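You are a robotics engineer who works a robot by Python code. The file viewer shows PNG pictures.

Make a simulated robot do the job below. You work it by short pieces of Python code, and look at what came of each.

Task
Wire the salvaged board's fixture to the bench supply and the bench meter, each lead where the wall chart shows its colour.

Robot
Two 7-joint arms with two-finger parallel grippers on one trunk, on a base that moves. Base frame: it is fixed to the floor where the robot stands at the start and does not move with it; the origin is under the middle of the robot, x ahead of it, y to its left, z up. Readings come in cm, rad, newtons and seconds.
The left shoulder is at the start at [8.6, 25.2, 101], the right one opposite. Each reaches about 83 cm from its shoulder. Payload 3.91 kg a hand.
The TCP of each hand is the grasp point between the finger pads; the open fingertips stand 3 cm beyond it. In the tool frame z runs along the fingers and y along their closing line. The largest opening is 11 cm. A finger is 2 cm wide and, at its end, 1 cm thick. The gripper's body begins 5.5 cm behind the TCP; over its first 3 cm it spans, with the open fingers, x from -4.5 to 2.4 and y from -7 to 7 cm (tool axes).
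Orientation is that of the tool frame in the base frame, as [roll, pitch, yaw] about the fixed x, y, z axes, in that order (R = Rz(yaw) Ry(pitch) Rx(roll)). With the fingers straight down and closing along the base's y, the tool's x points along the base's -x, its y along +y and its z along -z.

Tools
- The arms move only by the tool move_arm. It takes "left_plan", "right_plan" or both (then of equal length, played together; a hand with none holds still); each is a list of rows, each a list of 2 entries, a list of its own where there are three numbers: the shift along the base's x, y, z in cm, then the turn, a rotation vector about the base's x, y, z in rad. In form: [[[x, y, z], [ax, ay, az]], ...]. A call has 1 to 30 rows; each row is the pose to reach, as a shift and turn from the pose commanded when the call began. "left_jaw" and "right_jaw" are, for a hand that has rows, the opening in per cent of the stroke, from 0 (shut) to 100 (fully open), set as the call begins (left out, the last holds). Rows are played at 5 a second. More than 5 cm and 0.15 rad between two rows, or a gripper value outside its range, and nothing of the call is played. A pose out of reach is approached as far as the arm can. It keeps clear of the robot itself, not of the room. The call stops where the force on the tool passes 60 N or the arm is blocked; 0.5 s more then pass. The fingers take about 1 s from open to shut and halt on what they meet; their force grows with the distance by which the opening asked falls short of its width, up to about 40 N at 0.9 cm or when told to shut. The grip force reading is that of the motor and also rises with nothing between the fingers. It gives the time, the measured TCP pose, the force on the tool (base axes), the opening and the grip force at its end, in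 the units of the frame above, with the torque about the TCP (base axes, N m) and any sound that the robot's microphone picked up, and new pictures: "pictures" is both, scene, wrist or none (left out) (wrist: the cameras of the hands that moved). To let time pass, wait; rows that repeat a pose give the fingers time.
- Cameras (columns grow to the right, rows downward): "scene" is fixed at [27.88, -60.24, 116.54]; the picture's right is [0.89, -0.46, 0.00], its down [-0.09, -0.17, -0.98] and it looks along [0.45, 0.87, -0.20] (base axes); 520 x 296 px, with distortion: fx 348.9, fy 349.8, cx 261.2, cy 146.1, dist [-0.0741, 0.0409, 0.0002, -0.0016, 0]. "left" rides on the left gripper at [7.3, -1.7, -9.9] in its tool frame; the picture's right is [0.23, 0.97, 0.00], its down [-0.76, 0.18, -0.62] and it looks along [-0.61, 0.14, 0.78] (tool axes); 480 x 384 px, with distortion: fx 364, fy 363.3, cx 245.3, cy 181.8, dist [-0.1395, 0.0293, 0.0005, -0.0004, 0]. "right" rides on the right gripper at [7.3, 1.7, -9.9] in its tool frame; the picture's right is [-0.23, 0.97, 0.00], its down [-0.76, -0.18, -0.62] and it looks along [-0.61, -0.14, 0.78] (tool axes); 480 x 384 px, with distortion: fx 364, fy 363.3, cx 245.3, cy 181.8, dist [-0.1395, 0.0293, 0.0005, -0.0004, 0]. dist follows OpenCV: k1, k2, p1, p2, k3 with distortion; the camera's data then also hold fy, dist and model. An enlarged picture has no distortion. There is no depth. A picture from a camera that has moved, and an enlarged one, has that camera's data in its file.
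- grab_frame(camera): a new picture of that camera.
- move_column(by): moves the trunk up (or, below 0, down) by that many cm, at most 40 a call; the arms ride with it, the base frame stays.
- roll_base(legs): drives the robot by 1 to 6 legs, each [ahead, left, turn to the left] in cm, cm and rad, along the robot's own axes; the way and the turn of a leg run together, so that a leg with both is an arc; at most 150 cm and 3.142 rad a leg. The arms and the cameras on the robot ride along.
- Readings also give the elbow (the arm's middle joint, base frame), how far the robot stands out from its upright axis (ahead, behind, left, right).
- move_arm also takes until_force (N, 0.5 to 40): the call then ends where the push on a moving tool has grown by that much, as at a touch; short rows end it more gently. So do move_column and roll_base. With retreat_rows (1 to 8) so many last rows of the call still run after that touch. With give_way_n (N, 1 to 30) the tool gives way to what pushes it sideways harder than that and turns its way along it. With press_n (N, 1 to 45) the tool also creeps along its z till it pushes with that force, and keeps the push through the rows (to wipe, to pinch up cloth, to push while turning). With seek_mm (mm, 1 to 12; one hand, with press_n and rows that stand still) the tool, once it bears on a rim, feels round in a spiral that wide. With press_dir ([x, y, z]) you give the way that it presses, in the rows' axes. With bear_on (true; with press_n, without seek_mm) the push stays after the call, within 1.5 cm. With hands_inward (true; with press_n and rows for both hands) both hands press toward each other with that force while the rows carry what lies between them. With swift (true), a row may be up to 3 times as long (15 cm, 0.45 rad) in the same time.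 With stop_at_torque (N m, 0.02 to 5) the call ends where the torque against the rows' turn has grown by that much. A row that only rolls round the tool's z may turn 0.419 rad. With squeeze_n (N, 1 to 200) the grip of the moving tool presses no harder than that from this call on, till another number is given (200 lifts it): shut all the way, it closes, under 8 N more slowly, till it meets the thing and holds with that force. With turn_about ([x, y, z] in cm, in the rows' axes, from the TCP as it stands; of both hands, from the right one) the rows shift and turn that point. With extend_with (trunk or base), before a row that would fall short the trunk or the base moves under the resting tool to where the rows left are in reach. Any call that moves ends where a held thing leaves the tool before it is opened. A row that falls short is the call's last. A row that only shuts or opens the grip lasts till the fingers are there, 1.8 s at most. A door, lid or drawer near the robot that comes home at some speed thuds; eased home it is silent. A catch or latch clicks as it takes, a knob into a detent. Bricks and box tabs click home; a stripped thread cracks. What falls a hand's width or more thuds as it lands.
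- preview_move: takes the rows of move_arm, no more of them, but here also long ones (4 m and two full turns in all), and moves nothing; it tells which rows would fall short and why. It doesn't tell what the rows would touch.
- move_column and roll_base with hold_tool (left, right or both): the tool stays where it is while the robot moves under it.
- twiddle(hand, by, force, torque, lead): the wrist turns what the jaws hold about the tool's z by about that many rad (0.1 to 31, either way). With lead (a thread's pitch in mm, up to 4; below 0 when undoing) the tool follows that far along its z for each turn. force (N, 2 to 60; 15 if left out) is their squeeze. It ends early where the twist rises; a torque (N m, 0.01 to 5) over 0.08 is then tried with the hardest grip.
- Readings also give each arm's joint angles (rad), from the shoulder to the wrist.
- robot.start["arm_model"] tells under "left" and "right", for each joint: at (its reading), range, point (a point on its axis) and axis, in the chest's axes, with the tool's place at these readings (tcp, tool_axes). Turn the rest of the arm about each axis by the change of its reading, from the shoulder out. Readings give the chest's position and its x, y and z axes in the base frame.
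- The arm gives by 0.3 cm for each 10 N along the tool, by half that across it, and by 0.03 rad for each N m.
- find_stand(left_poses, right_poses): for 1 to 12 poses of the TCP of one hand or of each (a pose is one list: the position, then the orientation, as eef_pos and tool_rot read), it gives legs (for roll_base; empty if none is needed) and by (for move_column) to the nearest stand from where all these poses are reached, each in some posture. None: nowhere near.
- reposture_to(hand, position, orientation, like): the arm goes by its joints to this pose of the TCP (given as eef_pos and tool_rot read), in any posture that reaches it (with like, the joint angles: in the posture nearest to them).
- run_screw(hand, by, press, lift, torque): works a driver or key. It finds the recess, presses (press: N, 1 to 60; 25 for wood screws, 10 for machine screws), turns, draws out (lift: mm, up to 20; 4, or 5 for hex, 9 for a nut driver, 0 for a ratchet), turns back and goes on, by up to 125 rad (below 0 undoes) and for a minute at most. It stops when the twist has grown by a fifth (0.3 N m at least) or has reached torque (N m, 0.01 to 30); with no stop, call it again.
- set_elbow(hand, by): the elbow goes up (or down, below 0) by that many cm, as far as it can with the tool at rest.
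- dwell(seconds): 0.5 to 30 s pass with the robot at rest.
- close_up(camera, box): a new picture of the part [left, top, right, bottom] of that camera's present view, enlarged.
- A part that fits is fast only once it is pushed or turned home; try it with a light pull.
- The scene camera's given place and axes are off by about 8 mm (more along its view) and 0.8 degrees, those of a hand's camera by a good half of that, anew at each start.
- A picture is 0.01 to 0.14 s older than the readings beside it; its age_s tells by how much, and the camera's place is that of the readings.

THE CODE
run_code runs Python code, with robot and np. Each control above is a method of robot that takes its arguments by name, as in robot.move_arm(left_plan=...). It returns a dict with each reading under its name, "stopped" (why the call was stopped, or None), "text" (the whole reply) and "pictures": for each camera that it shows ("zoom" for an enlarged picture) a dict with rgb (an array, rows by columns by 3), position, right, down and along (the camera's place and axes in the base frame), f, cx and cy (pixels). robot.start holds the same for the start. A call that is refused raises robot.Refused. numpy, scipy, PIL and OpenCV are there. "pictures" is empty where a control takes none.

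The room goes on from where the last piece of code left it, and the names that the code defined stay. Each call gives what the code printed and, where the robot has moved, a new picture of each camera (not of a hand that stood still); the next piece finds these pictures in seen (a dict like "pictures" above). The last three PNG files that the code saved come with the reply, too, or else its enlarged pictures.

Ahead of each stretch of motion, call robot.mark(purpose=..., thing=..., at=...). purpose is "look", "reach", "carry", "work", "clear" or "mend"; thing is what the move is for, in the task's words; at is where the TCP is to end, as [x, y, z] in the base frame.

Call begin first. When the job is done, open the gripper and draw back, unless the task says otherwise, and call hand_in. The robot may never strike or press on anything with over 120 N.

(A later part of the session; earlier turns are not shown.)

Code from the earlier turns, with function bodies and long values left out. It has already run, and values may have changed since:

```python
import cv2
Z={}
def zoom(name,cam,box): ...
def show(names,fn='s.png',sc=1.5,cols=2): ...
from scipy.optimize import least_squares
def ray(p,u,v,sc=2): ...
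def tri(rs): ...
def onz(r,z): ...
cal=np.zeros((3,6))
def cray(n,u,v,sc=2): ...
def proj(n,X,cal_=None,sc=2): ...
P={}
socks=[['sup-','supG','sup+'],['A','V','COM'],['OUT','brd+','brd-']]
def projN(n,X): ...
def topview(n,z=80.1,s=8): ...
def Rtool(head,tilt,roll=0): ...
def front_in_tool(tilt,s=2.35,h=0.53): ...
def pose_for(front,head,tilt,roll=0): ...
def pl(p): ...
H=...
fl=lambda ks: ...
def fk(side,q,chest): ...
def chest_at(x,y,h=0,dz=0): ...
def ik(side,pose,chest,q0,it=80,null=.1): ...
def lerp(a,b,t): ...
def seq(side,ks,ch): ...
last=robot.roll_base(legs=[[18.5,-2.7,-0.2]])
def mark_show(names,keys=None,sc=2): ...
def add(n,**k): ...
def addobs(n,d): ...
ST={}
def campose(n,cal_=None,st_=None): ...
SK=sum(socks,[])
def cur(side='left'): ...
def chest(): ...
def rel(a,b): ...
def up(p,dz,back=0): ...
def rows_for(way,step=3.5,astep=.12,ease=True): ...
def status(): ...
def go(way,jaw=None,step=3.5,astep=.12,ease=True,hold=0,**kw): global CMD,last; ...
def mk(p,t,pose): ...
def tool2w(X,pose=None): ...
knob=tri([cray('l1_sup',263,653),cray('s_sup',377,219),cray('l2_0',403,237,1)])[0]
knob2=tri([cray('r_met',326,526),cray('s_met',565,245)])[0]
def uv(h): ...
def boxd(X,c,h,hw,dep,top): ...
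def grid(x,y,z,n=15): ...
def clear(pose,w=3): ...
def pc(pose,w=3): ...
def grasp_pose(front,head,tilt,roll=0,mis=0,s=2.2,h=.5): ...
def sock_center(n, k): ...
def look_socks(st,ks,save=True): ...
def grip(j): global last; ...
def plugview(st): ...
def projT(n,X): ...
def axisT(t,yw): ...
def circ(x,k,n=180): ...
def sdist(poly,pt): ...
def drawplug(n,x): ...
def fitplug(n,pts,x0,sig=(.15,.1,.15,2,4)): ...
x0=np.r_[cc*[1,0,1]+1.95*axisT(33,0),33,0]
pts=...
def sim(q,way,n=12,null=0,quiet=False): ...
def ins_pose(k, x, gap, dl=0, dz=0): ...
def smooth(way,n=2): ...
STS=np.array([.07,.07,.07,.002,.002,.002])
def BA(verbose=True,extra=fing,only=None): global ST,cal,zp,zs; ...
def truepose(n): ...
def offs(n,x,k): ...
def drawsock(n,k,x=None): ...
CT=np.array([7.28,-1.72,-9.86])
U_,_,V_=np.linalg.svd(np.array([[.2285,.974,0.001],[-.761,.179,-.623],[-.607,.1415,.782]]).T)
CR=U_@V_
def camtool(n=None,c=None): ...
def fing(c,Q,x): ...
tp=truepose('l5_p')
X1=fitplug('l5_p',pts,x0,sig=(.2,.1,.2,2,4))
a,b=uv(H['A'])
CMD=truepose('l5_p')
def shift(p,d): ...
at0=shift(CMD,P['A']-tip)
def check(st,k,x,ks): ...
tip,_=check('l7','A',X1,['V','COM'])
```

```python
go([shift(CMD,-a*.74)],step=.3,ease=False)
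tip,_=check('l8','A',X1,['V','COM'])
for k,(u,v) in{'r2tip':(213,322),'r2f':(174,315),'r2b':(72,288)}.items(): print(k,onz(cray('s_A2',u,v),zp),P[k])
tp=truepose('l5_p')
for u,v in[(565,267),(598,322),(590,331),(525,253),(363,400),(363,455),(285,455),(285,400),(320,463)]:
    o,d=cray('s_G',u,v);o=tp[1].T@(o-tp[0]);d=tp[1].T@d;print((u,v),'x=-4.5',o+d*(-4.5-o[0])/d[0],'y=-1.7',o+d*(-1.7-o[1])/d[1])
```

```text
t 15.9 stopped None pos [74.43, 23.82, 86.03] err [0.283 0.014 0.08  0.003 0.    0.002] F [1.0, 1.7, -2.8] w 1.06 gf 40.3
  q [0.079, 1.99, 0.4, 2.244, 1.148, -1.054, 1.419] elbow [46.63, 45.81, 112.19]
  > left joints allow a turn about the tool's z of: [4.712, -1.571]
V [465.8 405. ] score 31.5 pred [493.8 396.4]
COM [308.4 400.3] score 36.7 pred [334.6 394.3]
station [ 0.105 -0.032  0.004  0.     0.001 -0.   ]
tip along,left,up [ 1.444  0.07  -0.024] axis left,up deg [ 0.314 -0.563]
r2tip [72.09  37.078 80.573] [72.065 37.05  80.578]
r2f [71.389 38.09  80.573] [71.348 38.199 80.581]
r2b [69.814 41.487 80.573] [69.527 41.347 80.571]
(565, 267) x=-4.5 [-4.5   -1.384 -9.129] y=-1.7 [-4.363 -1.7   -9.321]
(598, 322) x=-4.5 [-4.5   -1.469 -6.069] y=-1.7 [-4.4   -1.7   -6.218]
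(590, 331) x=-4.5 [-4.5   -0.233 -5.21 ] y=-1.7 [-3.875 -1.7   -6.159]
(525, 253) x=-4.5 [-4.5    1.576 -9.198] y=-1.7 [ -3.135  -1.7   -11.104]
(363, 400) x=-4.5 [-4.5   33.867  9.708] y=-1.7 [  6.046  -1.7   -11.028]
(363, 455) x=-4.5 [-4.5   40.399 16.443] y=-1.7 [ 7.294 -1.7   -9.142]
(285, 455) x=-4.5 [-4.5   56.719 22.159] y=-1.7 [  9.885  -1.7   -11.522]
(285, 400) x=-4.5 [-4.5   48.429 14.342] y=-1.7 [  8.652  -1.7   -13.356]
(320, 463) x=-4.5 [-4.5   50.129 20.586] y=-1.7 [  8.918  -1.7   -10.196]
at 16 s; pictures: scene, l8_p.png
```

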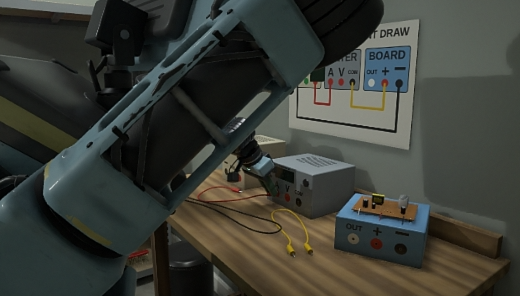

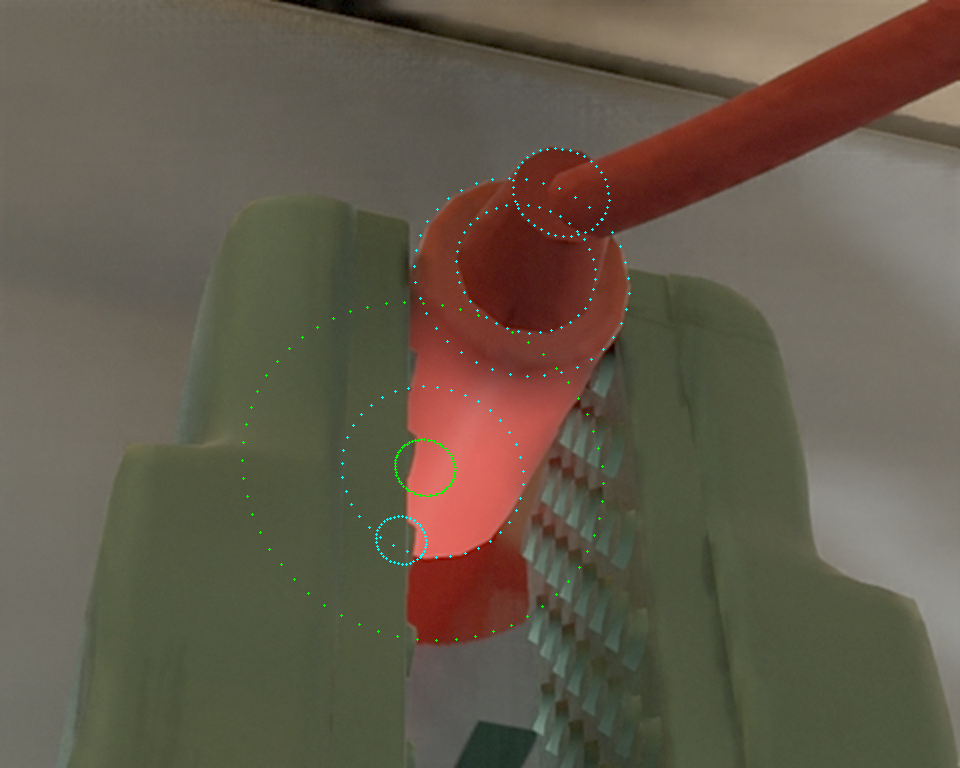

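```python
go([shift(CMD,-a*.16)],step=.3,ease=False)
tip,_=check('l8','A',X1,['V','COM'])
BODY=np.vstack([grid((-2.3,2.4),(-6,6),(-7.3,-5)),grid((-2.4,2.4),(-5.5,5.5),(-10.5,-7.3)),grid((-4.6,-2),(-2,5),(-11,-6)),grid((-3.8,3.8),(-3.8,3.8),(-20,-10.5))]);CAMB=grid((6.3,9.7),(-3.5,0),(-13,-9.5),5)
r2f=np.array([71.42,38.2,zp])
for t,ro,mi in[(33,0,10),(38,0,12),(40,0,15),(42,0,15),(42,4,15),(42,0,20),(42,4,20),(45,3,18)]: 
    g=grasp_pose(r2f,-63,t,ro,mi,s=2.0);print('r2',t,ro,mi,pc(g),'rail',boxd(tool2w(BODY[:3375],g),P['supG'],6,8,18,94.9).round(2))
```

```text
t 16.5 stopped None pos [74.41, 23.82, 86.02] err [ 0.421  0.036  0.07   0.003 -0.005  0.002] F [5.7, 1.1, -4.6] w 1.06 gf 39.6
  q [0.08, 1.988, 0.4, 2.25, 1.14, -1.058, 1.422] elbow [46.53, 45.83, 112.26]
  > left joints allow a turn about the tool's z of: [4.712, -1.571]
V [494.4 379.5] score 34.2 pred [492.2 393.5]
COM [306.9 385.7] score 37.0 pred [303.9 397.8]
station [ 0.095  0.022  0.003 -0.     0.001  0.   ]
tip along,left,up [ 1.461  0.061 -0.037] axis left,up deg [ 0.301 -0.221]
r2 33 0 10 {'sup': -0.91, 'met': 10.48, 'brd': 38.91, 'knob': 0.97, 'body': 5.85, 'tips': 0.1} rail -0.9
r2 38 0 12 {'sup': -0.34, 'met': 10.49, 'brd': 38.94, 'knob': 1.93, 'body': 4.59, 'tips': 0.1} rail -0.33
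r2 40 0 15 {'sup': 0.12, 'met': 10.41, 'brd': 38.87, 'knob': 2.42, 'body': 4.08, 'tips': 0.1} rail 0.13
r2 42 0 15 {'sup': 0.29, 'met': 10.45, 'brd': 38.92, 'knob': 2.74, 'body': 3.57, 'tips': 0.1} rail 0.29
r2 42 4 15 {'sup': 0.58, 'met': 10.45, 'brd': 38.9, 'knob': 2.59, 'body': 3.32, 'tips': -0.07} rail 0.74
r2 42 0 20 {'sup': 0.58, 'met': 10.24, 'brd': 38.75, 'knob': 3.03, 'body': 3.57, 'tips': 0.1} rail 0.84
r2 42 4 20 {'sup': 0.63, 'met': 10.23, 'brd': 38.73, 'knob': 2.9, 'body': 3.32, 'tips': -0.07} rail 1.25
r2 45 3 18 {'sup': 0.64, 'met': 10.39, 'brd': 38.87, 'knob': 3.33, 'body': 2.6, 'tips': -0.03} rail 1.19
at 17 s; pictures: scene, l8_p.png
```

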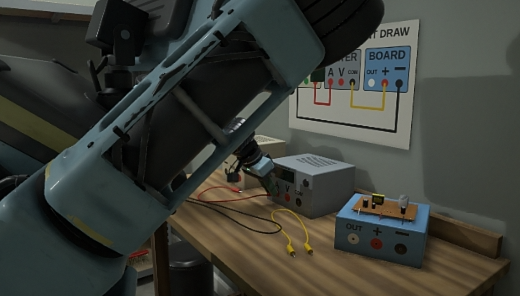

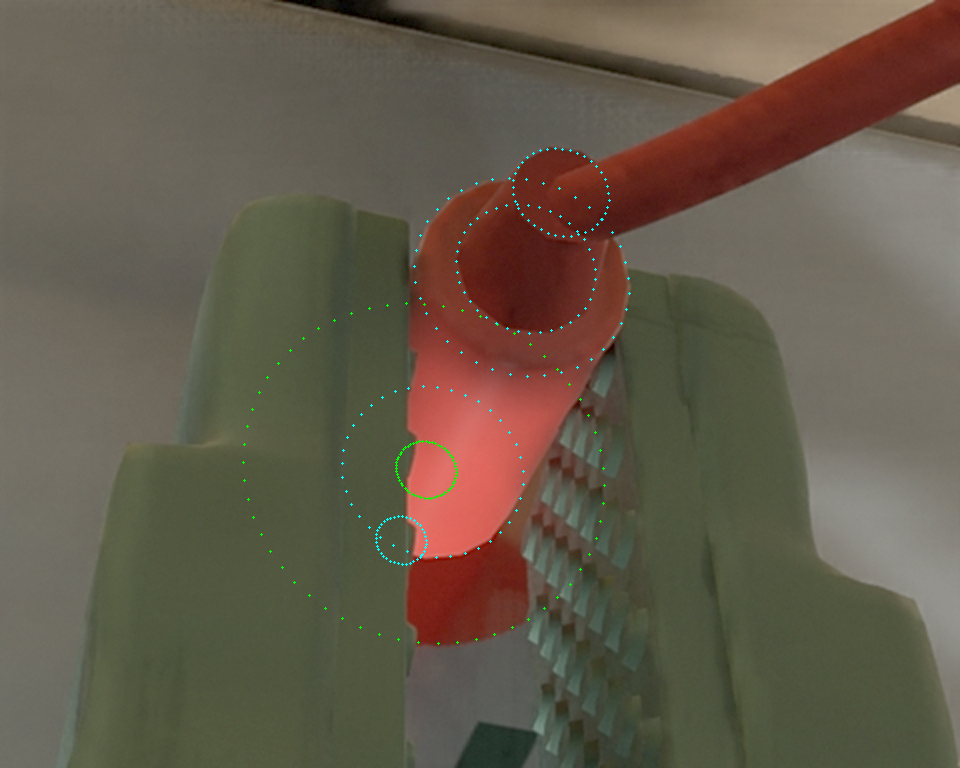

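```python
def clear(pose,w=3):
    X=tool2w(np.vstack([BODY,CAMB]),pose);F=tool2w(np.vstack([grid((-1,1),(-w/2-1,w/2+1),(-5,3),3),grid((-1,1),(-w/2-1.5,w/2+1.5),(-5,.8),3)]),pose)
    bx=[(P['supG'],6,8,18,94.9),(P['V'],8,10,18,92.4),(P['brd+'],33.6,9,14,87.8),(P['brd+']+2*uv(33.6)[0],33.6,6.5,10,92)]
    return dict(sup=boxd(X,*bx[0]),met=boxd(X,*bx[1]),brd=min(boxd(X,*bx[2]),boxd(X,*bx[3])),fing=min(boxd(F,*q) for q in bx),knob=min(np.linalg.norm(X-k,axis=1).min() for k in(knob,knob2)),body=X[:,2].min()-(zp-.6),tips=F[:,2].min()-(zp-.6))
G=grasp_pose(r2f,-63,43,1,20,s=1.98,h=.55);G=shift(G,-.2*uv(-43)[1]);print(pc(G,2.7))
hov=shift(up(G,2.2),[-.5,0,0])
w1=shift(CMD,-a*.7+[0,0,3]);w2=shift(lerp(w1,hov,.35),[-3.5,0,1.5]);w3=shift(lerp(w1,hov,.97),[-2,0,3])
way=smooth([w1,w2,w3,hov])
for p in rows_for(way): print(p[0],pc(p,2.8))
sim(last['left_joint angles'],[w1,w2,w3,hov,G])
assert min(min(clear(p,2.8).values()) for p in rows_for(way))>.6
mk('clear','red lead',w1);grip(25.5)
mk('reach','red lead',hov);go(way)
zoom('l9_f','left',[175,20,375,180]);o9=look_socks('l9',['sup+'],save=False);mark_show(['l9_f'],['r2tip','r2b','r2s'])
```

```text
{'sup': 1.17, 'met': 13.72, 'brd': 41.77, 'fing': 0.88, 'knob': 3.18, 'body': 3.2, 'tips': 0.01}
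[73.617 23.732 87.56 ] {'sup': 10.52, 'met': 3.9, 'brd': 20.67, 'fing': 1.04, 'knob': 8.59, 'body': 10.36, 'tips': 4.52}
[71.736 25.533 88.933] {'sup': 9.01, 'met': 5.9, 'brd': 23.9, 'fing': 2.41, 'knob': 11.41, 'body': 11.48, 'tips': 5.9}
[69.961 27.686 89.041] {'sup': 7.59, 'met': 7.3, 'brd': 27.15, 'fing': 3.77, 'knob': 9.77, 'body': 11.27, 'tips': 6.01}
[68.84  29.841 88.988] {'sup': 6.37, 'met': 8.48, 'brd': 30.08, 'fing': 5.04, 'knob': 8.21, 'body': 10.9, 'tips': 5.98}
[68.125 31.996 88.874] {'sup': 5.46, 'met': 9.66, 'brd': 32.85, 'fing': 6.1, 'knob': 6.77, 'body': 10.46, 'tips': 5.89}
[67.683 34.151 88.719] {'sup': 4.72, 'met': 10.9, 'brd': 35.51, 'fing': 5.35, 'knob': 5.57, 'body': 9.99, 'tips': 5.77}
[67.43  36.306 88.525] {'sup': 4.35, 'met': 12.27, 'brd': 38.11, 'fing': 4.16, 'knob': 4.82, 'body': 9.48, 'tips': 5.62}
[67.33  38.462 88.086] {'sup': 3.85, 'met': 13.72, 'brd': 40.63, 'fing': 3.18, 'knob': 4.68, 'body': 8.71, 'tips': 5.19}
[67.985 40.403 86.504] {'sup': 2.58, 'met': 14.53, 'brd': 42.39, 'fing': 2.2, 'knob': 4.16, 'body': 6.84, 'tips': 3.61}
[68.826 40.633 85.099] {'sup': 1.67, 'met': 14.06, 'brd': 42.11, 'fing': 1.34, 'knob': 3.18, 'body': 5.4, 'tips': 2.21}
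[ 0.18  1.96  0.41  2.27  1.24 -1.12  1.36] 0.0 0.24 elbow [ 45.3  46.5 112.4] low 112.0
[ 0.39  1.15  0.62  2.38  1.18 -1.58  0.54] 0.0 0.13 elbow [37.  49.  88.6] low 88.6
[ 0.3   0.93  0.97  2.    1.55 -1.64 -0.51] 0.0 0.36 elbow [32.9 46.8 83.2] low 83.2
[ 0.32  0.91  0.88  1.92  1.52 -1.58 -0.61] 0.0 0.43 elbow [33.1 46.4 82.7] low 82.7
[ 0.31  0.89  0.84  1.9   1.5  -1.54 -0.65] 0.0 0.47 elbow [32.8 45.9 82. ] low 82.0
t 17.9 stopped None pos [74.44, 23.82, 86.03] err [ 0.451  0.036  0.08   0.003 -0.005 -0.   ] F [-0.1, -0.6, -0.4] w 2.76 gf 0.1
  q [0.077, 1.99, 0.4, 2.246, 1.141, -1.052, 1.421] elbow [46.62, 45.9, 111.89]
  > left_mean force: [-0.08, 0.28, 0.08]
  > left joints allow a turn about the tool's z of: [4.712, -1.571]
t 20.5 stopped None pos [68.72, 40.57, 85.24] err [-0.106 -0.063  0.141 -0.002 -0.002  0.001] F [0.5, -0.1, 0.6] w 2.76 gf 0.1
  q [0.29, 0.927, 0.881, 1.923, 1.536, -1.548, -0.609] elbow [32.72, 46.71, 83.46]
  > left joints allow a turn about the tool's z of: [2.269, -3.665]
sup+ [462.8 414.5] score 28.4 pred [472.6 392.7]
l9_f r2tip 327.1 396.6
l9_f r2b 598.2 217.2
l9_f r2s 540.7 254.2
at 21 s; pictures: scene, left, l9_f.png
```

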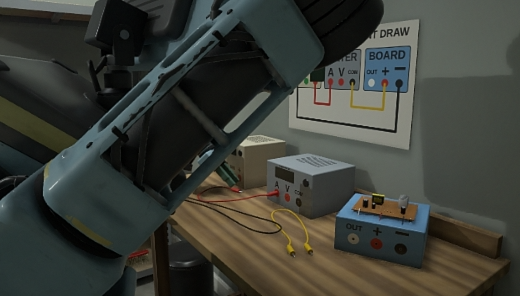

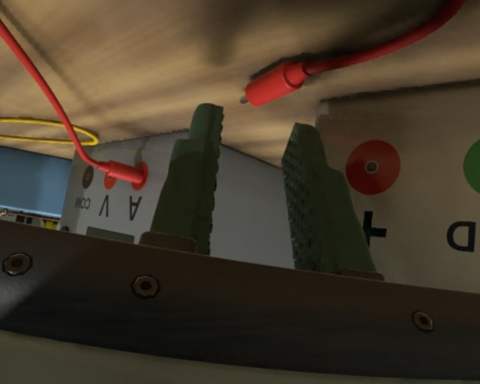

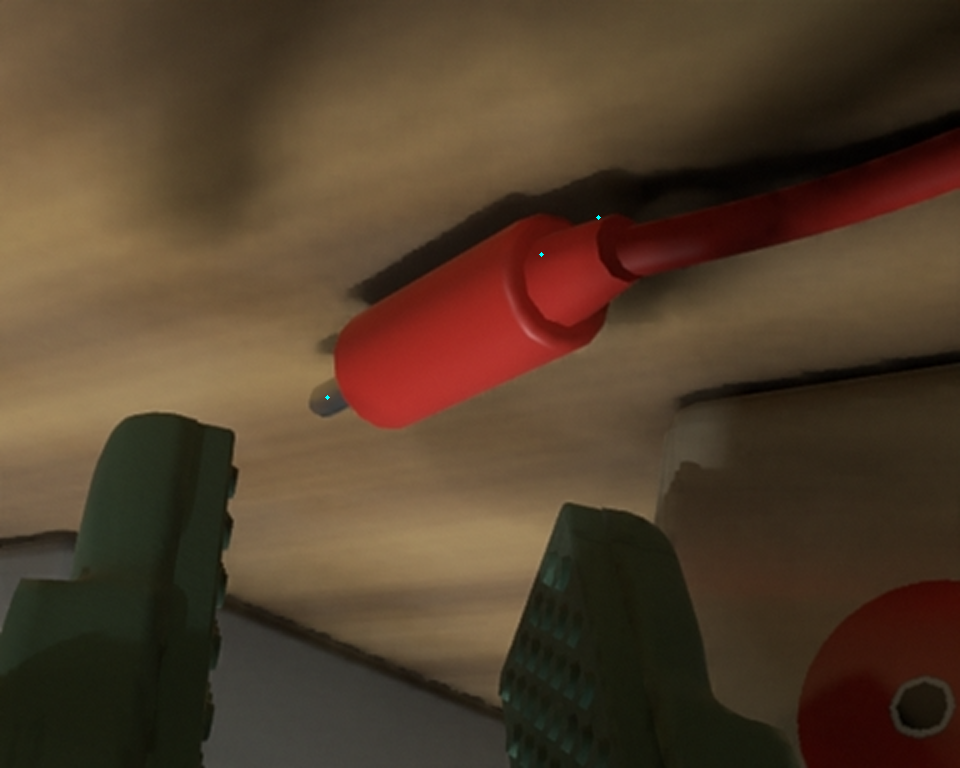

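```python
def station(st,o):
    def f(s):
        ST[st]=s*STS;return np.r_[s,np.concatenate([(proj(n,P[kk])-[u,v])/2 for kk,(n,u,v) in o.items()])]
    f(least_squares(f,np.zeros(6)).x);print('station',ST[st])
station('l9',o9)
def lying(n,tipuv,bootuv):
    t=onz(cray(n,*tipuv),zp);e=onz(cray(n,*bootuv),zp);d=t-e;h=np.degrees(np.arctan2(d[1],d[0]));f=(t+e)/2+uv(h)[0]*1.14
    print('len',np.linalg.norm(d).round(2),'head',h.round(1),'front',f);return f,h
f2,h2=lying('l9_f',(321,402),(620,248))
print('true',truepose('l9_f')[0],'cmd',CMD[0]);CMD=truepose('l9_f')
G=grasp_pose(f2,h2,43,1,-43.5-h2,s=1.98,h=.55);G=shift(G,-.15*uv(-43)[1]);print(pc(G,2.76))
assert clear(G,2.76)['sup']>.7
mk('reach','red lead',G)
go([up(G,1.2),up(G,-.25)],step=.4,ease=False,until_force=2.5)
zoom('l10_f','left',[175,40,375,200]);print(pc(truepose('l10_f'),2.76));show(['l10_f'],sc=2)
```

```text
station [ 0.031 -0.081 -0.015  0.001  0.    -0.   ]
len 4.84 head -64.1 front [71.409 38.232 80.573]
true [68.949 40.452 85.083] cmd [68.826 40.633 85.099]
{'sup': 1.06, 'met': 13.77, 'brd': 41.87, 'fing': 0.79, 'knob': 3.17, 'body': 3.2, 'tips': 0.01}
t 22.3 stopped None pos [69.27, 40.98, 82.87] err [-0.119  0.254  0.221 -0.001 -0.002  0.002] F [0.2, 0.5, 0.0] w 2.77 gf 0.1
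  q [0.284, 0.904, 0.845, 1.888, 1.517, -1.515, -0.667] elbow [32.32, 46.39, 82.78]
  > left joints allow a turn about the tool's z of: [2.269, -3.665]
{'sup': 1.16, 'met': 13.85, 'brd': 41.92, 'fing': 0.86, 'knob': 3.28, 'body': 3.09, 'tips': -0.06}
at 22 s; pictures: scene, left, l10_f.png
```

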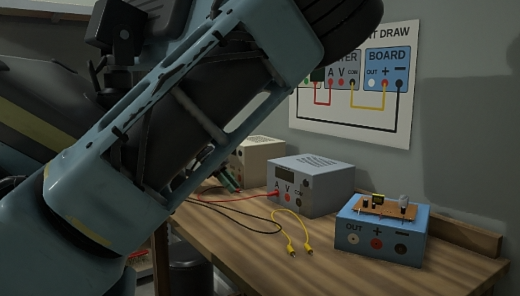

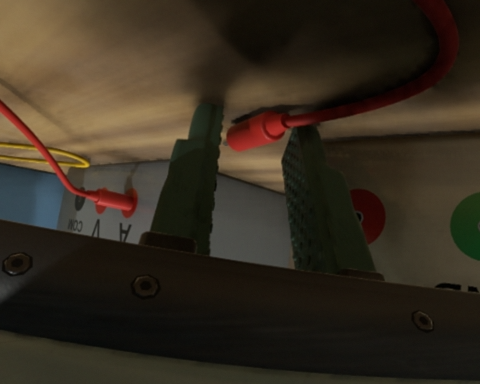

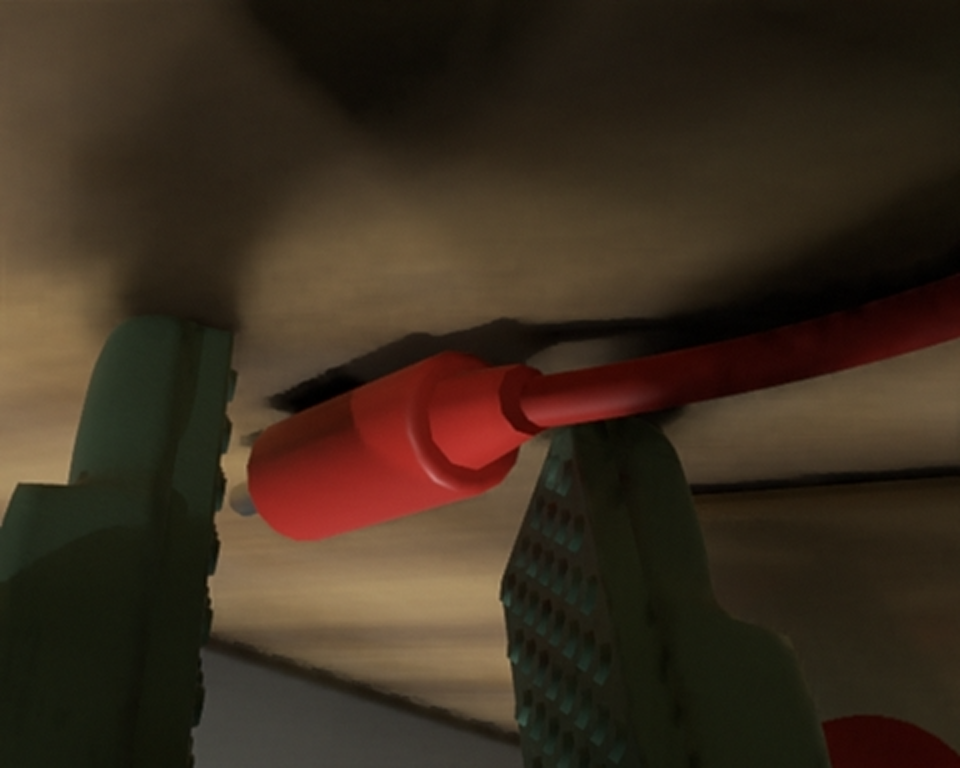

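```python
def grip(j,**kw):
    global last
    last=robot.move_arm(left_plan=[[[0,0,0],[0,0,0]]],left_jaw=j,**kw);status()
grip(0,squeeze_n=7);grip(0,squeeze_n=200);plugview('l11')
```

```text
t 23.6 stopped None pos [69.27, 40.98, 82.86] err [-0.119  0.254  0.211  0.001 -0.002  0.005] F [0.1, 0.4, -0.1] w 1.06 gf 8.1
  q [0.284, 0.904, 0.845, 1.89, 1.517, -1.517, -0.667] elbow [32.32, 46.39, 82.78]
  > left_mean force: [0.01, 0.21, 0.02]
  > left joints allow a turn about the tool's z of: [2.269, -3.665]
t 24.1 stopped None pos [69.27, 40.98, 82.86] err [-0.119  0.254  0.211  0.001 -0.002  0.005] F [0.2, -0.1, -0.4] w 1.01 gf 38.3
  q [0.284, 0.904, 0.845, 1.89, 1.517, -1.515, -0.667] elbow [32.32, 46.39, 82.78]
  > left_mean force: [0.06, -0.37, 0.22]
  > left joints allow a turn about the tool's z of: [2.269, -3.665]
at 24 s; pictures: scene, left, l11_p.png
```

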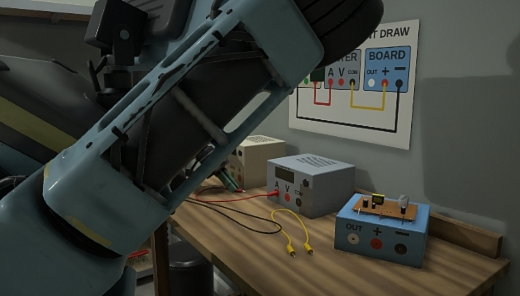

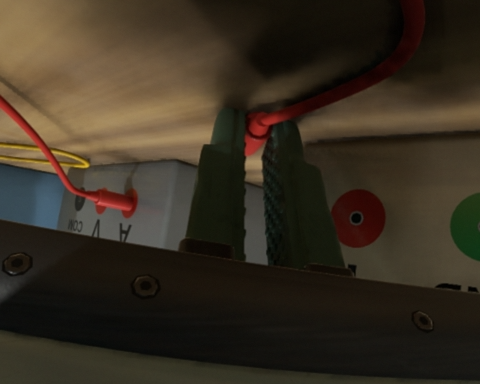

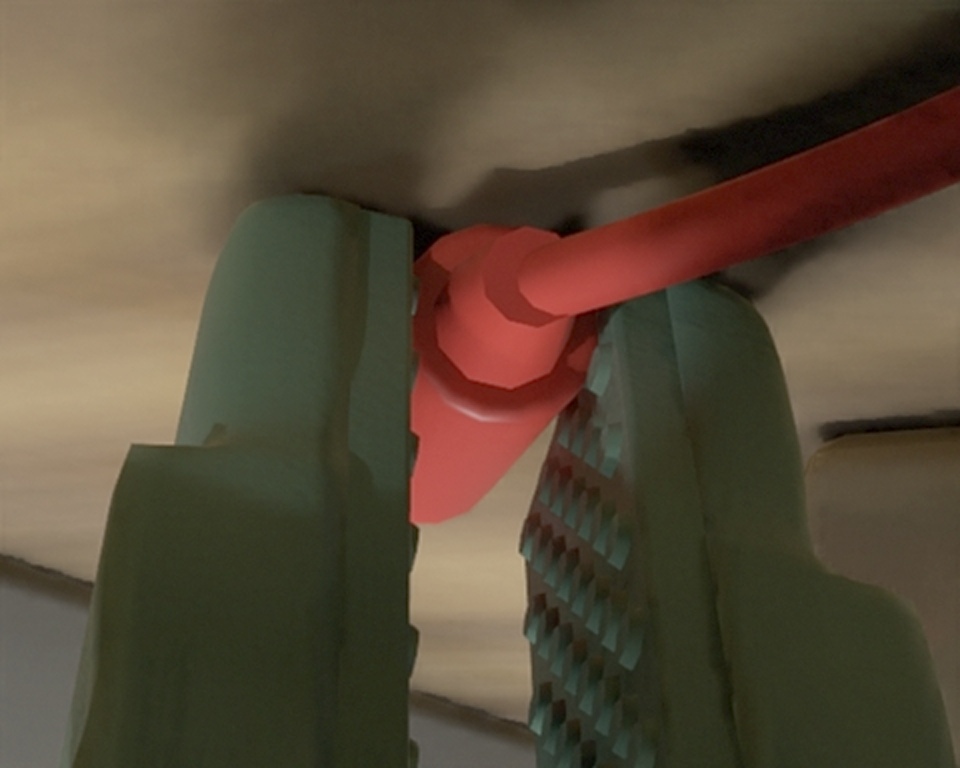

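```python
def prior(n,f,h,tilt):
    p,R=truepose(n);cc=R.T@(f-uv(h)[0]*1.8-p);return np.r_[cc*[1,0,1]+1.8*axisT(tilt,0),tilt,0]
x0=prior('l11_p',f2,h2,43);print(x0)
pts={'end':[(525,226),(497,240),(485,275),(497,308),(535,325),(550,231)],'base':[(437,320),(448,355),(470,378),(510,388),(548,374),(571,335)],'body':[(470,226),(440,240),(418,261),(415,522),(440,521),(468,510),(520,455),(575,397)]}
X2=fitplug('l11_p',pts,x0,sig=(.3,.1,.3,3,4));CMD=truepose('l11_p');print(tool2w(X2[:3],CMD)[2]-zp, 's,h',Rtool(0,X2[3])@(X2[:3]-[1,0,3]))
```

```text
[-0.922  0.     3.946 43.     0.   ]
plug [-1.235 -0.022  4.254 43.771  0.516] tip [-2.246 -0.01   5.223] res [-1.  -0.2  1.   0.3  0.1 -1.7 -1.4 -0.6 -1.1 -1.  -1.1  0.8  0.4 -0.3 -0.4 -0.6 -0.6  0.8  1.1  1.3 -0.2  0.   0.4  1.4  0.7]
-0.012586397320433207 s,h [ 2.481 -0.022  0.64 ]
at 24 s; pictures: l11_p.png
```

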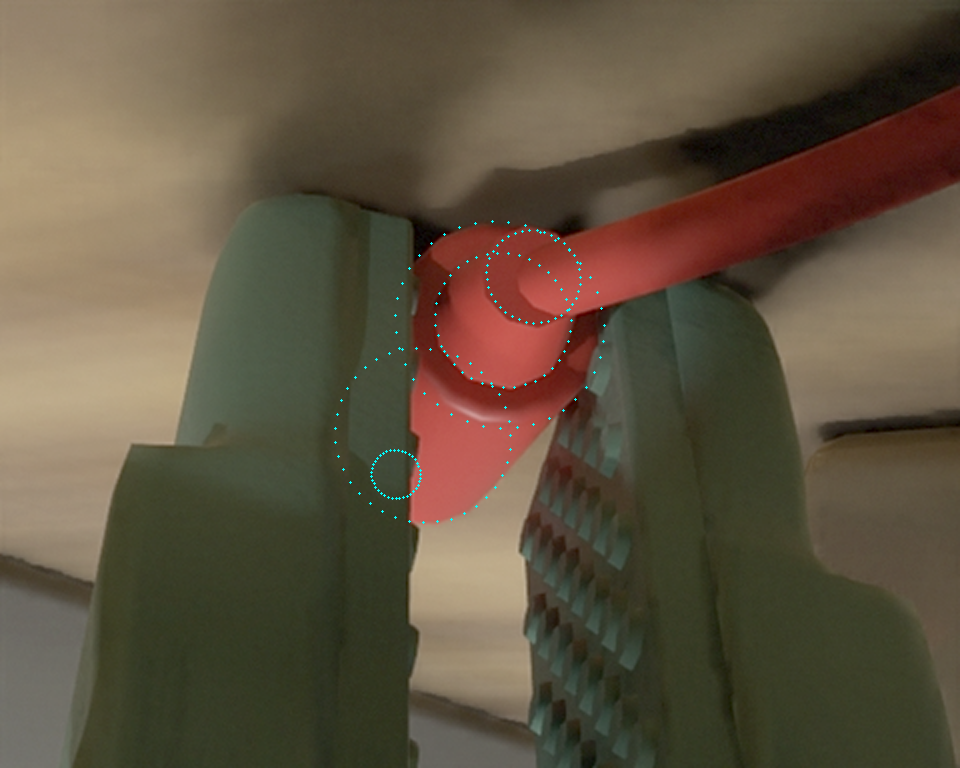

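```python
pre=ins_pose('sup+',X2,1.0)
w1=shift(CMD,[-1.5,0,2.2]);w2=lerp(w1,up(ins_pose('sup+',X2,2.2),.2),.9)
way=smooth([w1,w2,pre]);a,b=uv(H['sup+'])
gaps=[(tool2w(X2[:3]+1.4*axisT(*X2[3:]),p)-P['sup+'])@a for p in rows_for(way)];print(np.array(gaps))
sim(last['left_joint angles'],[w1,w2,pre])
assert max(gaps)<-.9 and min(clear(p,1.1)['sup'] for p in rows_for(way))>1
mk('carry','red lead',pre);go(way)
tip,o12=check('l12','sup+',X2,['supG','sup-'])
zoom('s_S1','scene',[190,150,277,199]);show(['s_S1'],sc=2);tp=truepose('l12_p')
print('scene tip pred',proj('s_S1',tip),'boot',proj('s_S1',tool2w(X2[:3]-3.62*axisT(*X2[3:]),tp)),'sock',proj('s_S1',P['sup+']))
```

```text
[-1.944 -2.186 -2.113 -2.023 -1.953 -1.899 -1.846 -1.628 -1.   ]
[ 0.27  0.91  0.92  1.94  1.54 -1.57 -0.62] 0.0 0.44 elbow [32.  46.7 82.7] low 82.4
[ 0.21  0.79  0.96  2.28  1.01 -1.54  0.18] 0.0 0.23 elbow [29.3 44.8 80.2] low 80.2
[ 0.24  0.82  0.91  2.27  0.93 -1.54  0.28] 0.0 0.24 elbow [30.2 45.1 80.5] low 80.2
t 26.3 stopped None pos [67.45, 42.72, 85.73] err [ 0.07   0.18   0.059 -0.001 -0.004 -0.004] F [0.0, 0.2, -0.4] w 1.01 gf 37.9
  q [0.227, 0.81, 0.916, 2.265, 0.934, -1.529, 0.265] elbow [30.08, 45.01, 80.49]
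  > left joints allow a turn about the tool's z of: [3.665, -3.142]
supG [451. 374.] score 53.4 pred [474.6 388. ]
sup- [448.  371.4] score 72.3 pred [473.5 384.9]
station [ 0.087  0.06  -0.052 -0.001  0.002  0.   ]
tip along,left,up [-0.891  0.112 -0.008] axis left,up deg [-0.155  0.217]
scene tip pred [561.129 338.364] boot [401.838 367.046] sock [590.587 334.181]
at 26 s; pictures: scene, left, l12_p.png, s_S1.png
```

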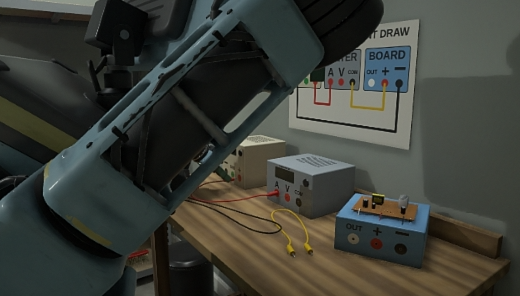

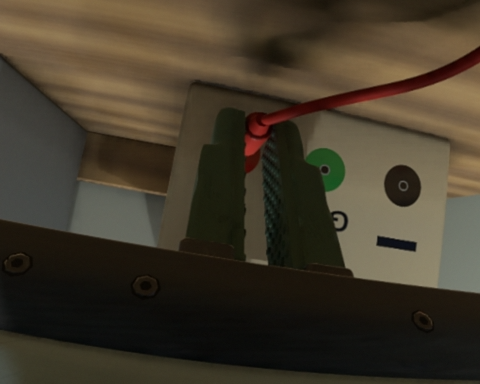

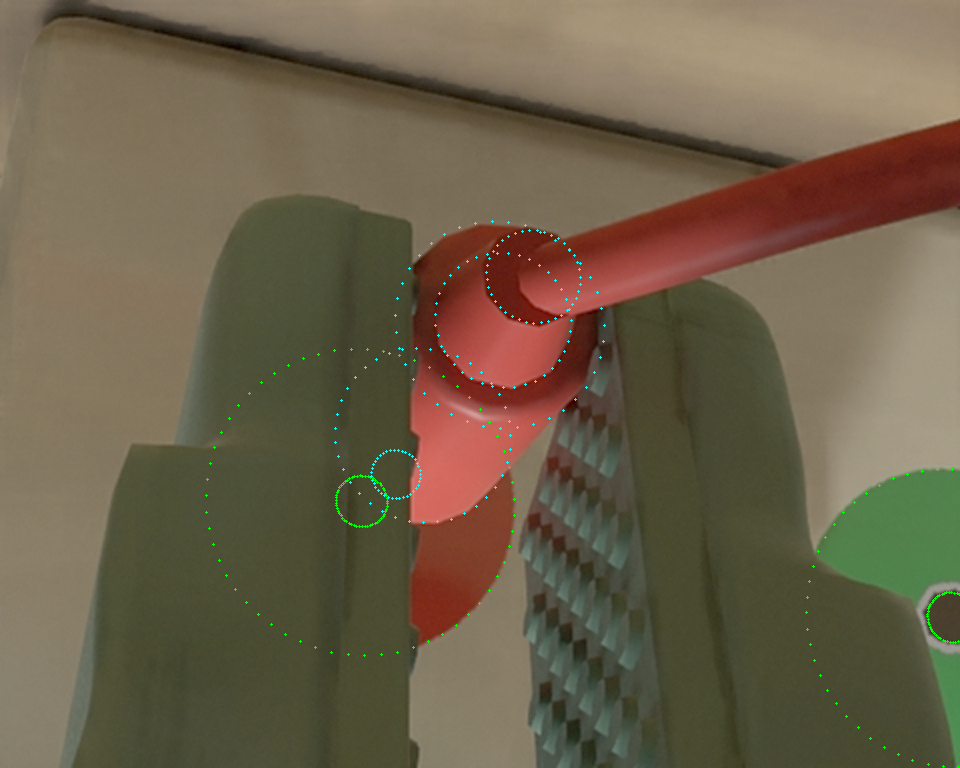

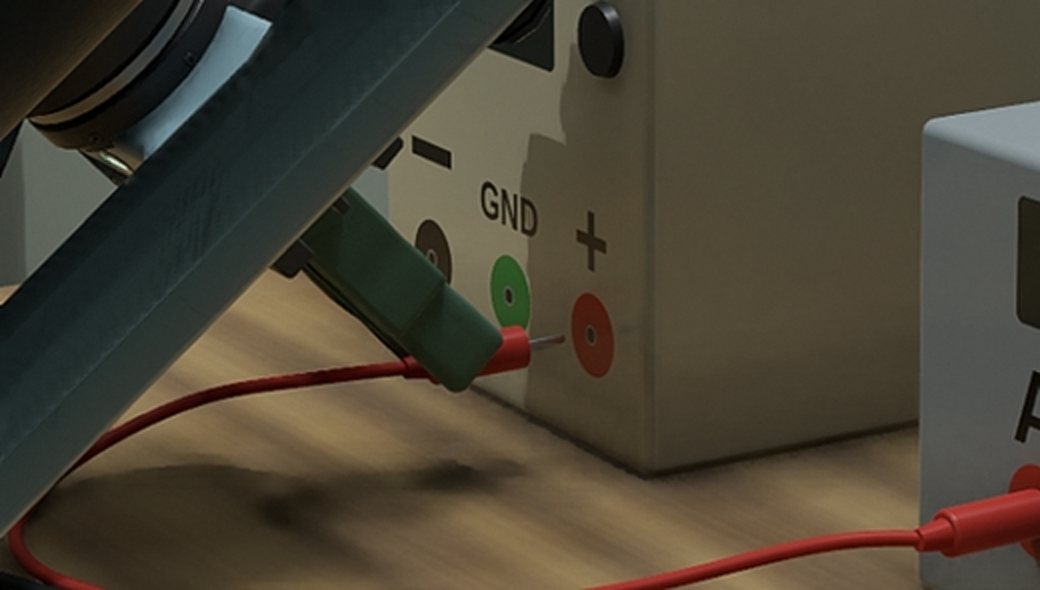

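```python
def insert(n,k,x,thing,bias=(.03,-.03)):
    global CMD
    a,b=uv(H[k]);CMD=truepose(n);tip=tool2w(x[:3]+1.4*axisT(*x[3:]),CMD)
    at0=shift(CMD,P[k]-tip+b*bias[0]+[0,0,bias[1]])
    mk('work',thing,shift(at0,a*1.4))
    go([shift(at0,-a*.45),shift(at0,a*.65)],step=.3,ease=False,until_force=6)
    if last['stopped'] or np.array(last['left_force'])@a<-4: print('NOT ENTERED FREELY');return False
    go([shift(at0,a*2.0)],step=.22,ease=False,until_force=22);return True
insert('l12_p','sup+',X2,'red lead')
tip,_=check('l13','sup+',X2,['supG','sup-'])
zoom('s_S1','scene',[190,150,277,199]);show(['s_S1'],sc=2)
```

```text
t 27.9 stopped None pos [68.74, 42.81, 85.65] err [-0.269  0.052  0.029  0.001  0.003 -0.003] F [-4.5, 0.3, 0.1] w 1.01 gf 38.3
  q [0.253, 0.843, 0.869, 2.229, 0.923, -1.511, 0.279] elbow [30.84, 45.46, 81.18]
  > left joints allow a turn about the tool's z of: [3.665, -3.316]
NOT ENTERED FREELY
supG [457.1 385.6] score 51.0 pred [472.8 390.2]
sup- [455.9 382.8] score 67.7 pred [467.5 385.3]
station [ 0.075  0.018  0.029 -0.     0.001 -0.   ]
tip along,left,up [ 0.345  0.001 -0.056] axis left,up deg [-0.258 -0.05 ]
at 28 s; pictures: scene, left, l13_p.png, s_S1.png
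```

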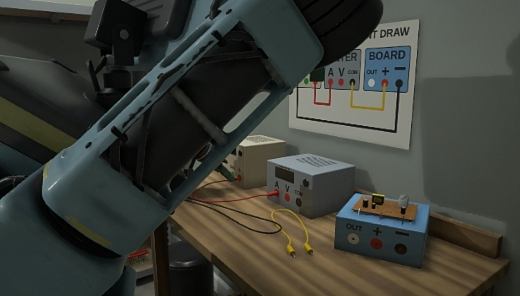

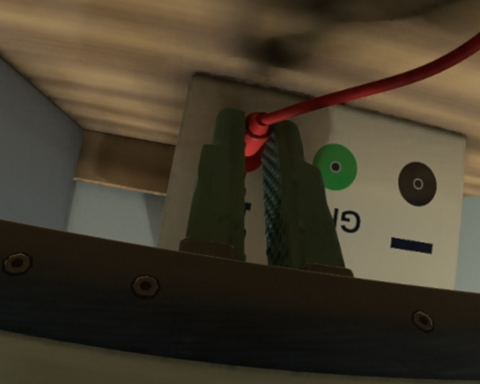

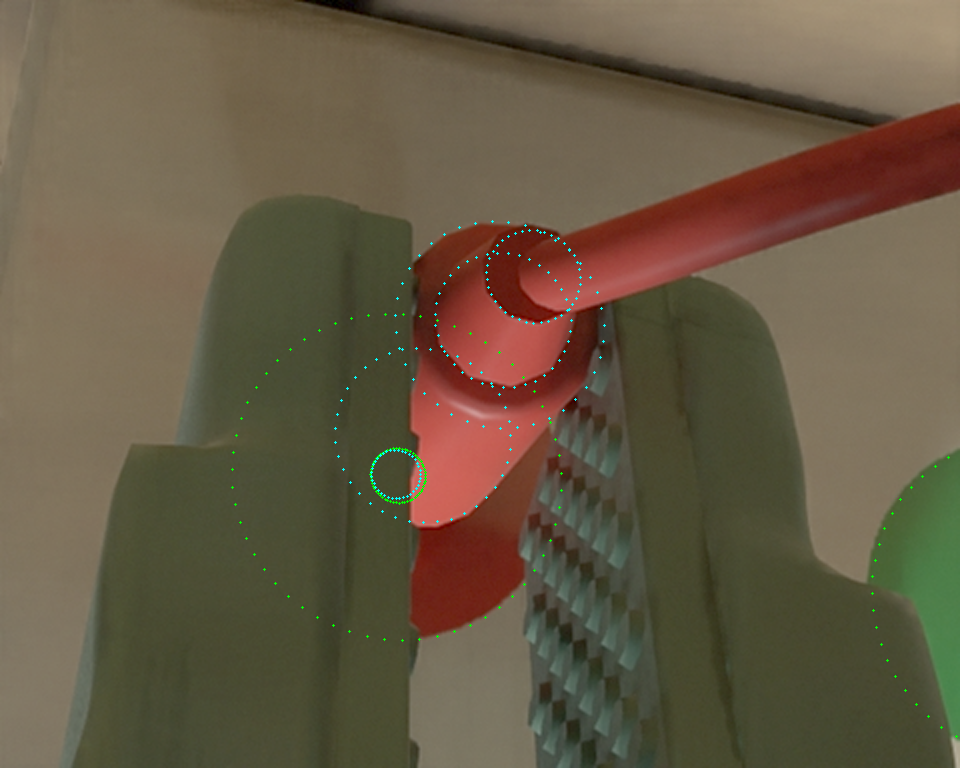

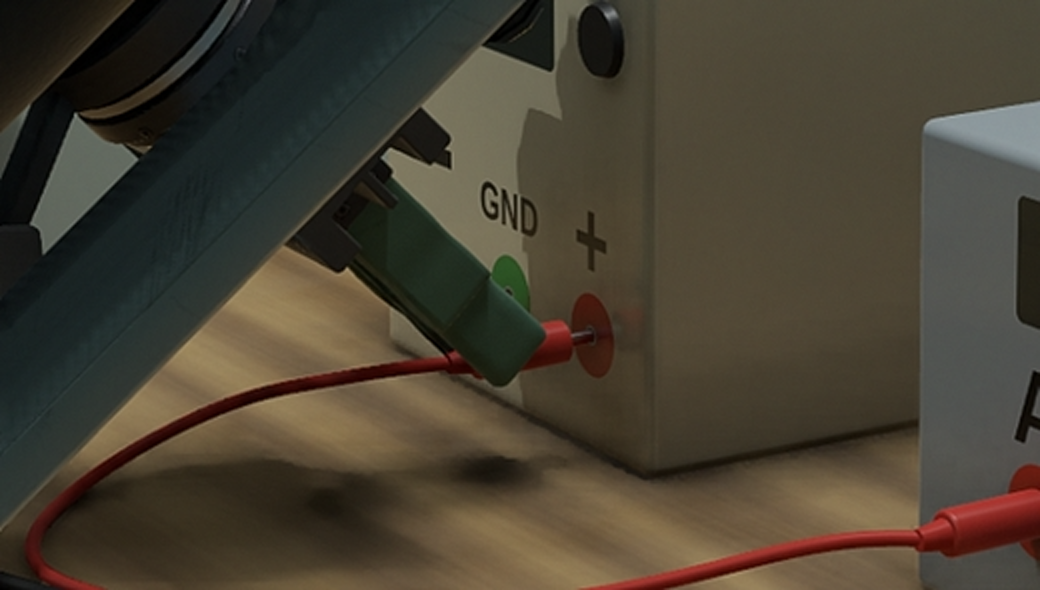

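```python
go([shift(CMD,a*1.5+[0,0,.03])],step=.22,ease=False,until_force=18)
tip,_=check('l14','sup+',X2,['supG','sup-'])
zoom('s_S1','scene',[190,150,277,199]);show(['s_S1'],sc=2)
```

```text
t 29.6 stopped None pos [69.79, 42.79, 85.84] err [-0.71  -0.125  0.189 -0.002  0.022  0.001] F [-19.1, -0.9, -0.3] w 1.04 gf 38.7
  q [0.278, 0.885, 0.829, 2.187, 0.927, -1.511, 0.297] elbow [31.84, 45.87, 81.99]
  > left joints allow a turn about the tool's z of: [3.665, -3.316]
  > heard: snap
supG [483.4 394.1] score 48.6 pred [476.6 395.1]
sup- [473.5 391.4] score 75.1 pred [468.3 390.6]
station [-0.029  0.005 -0.004 -0.    -0.    -0.001]
tip along,left,up [ 1.366  0.03  -0.097] axis left,up deg [-0.058 -0.945]
at 30 s; pictures: scene, left, l14_p.png, s_S1.png
```

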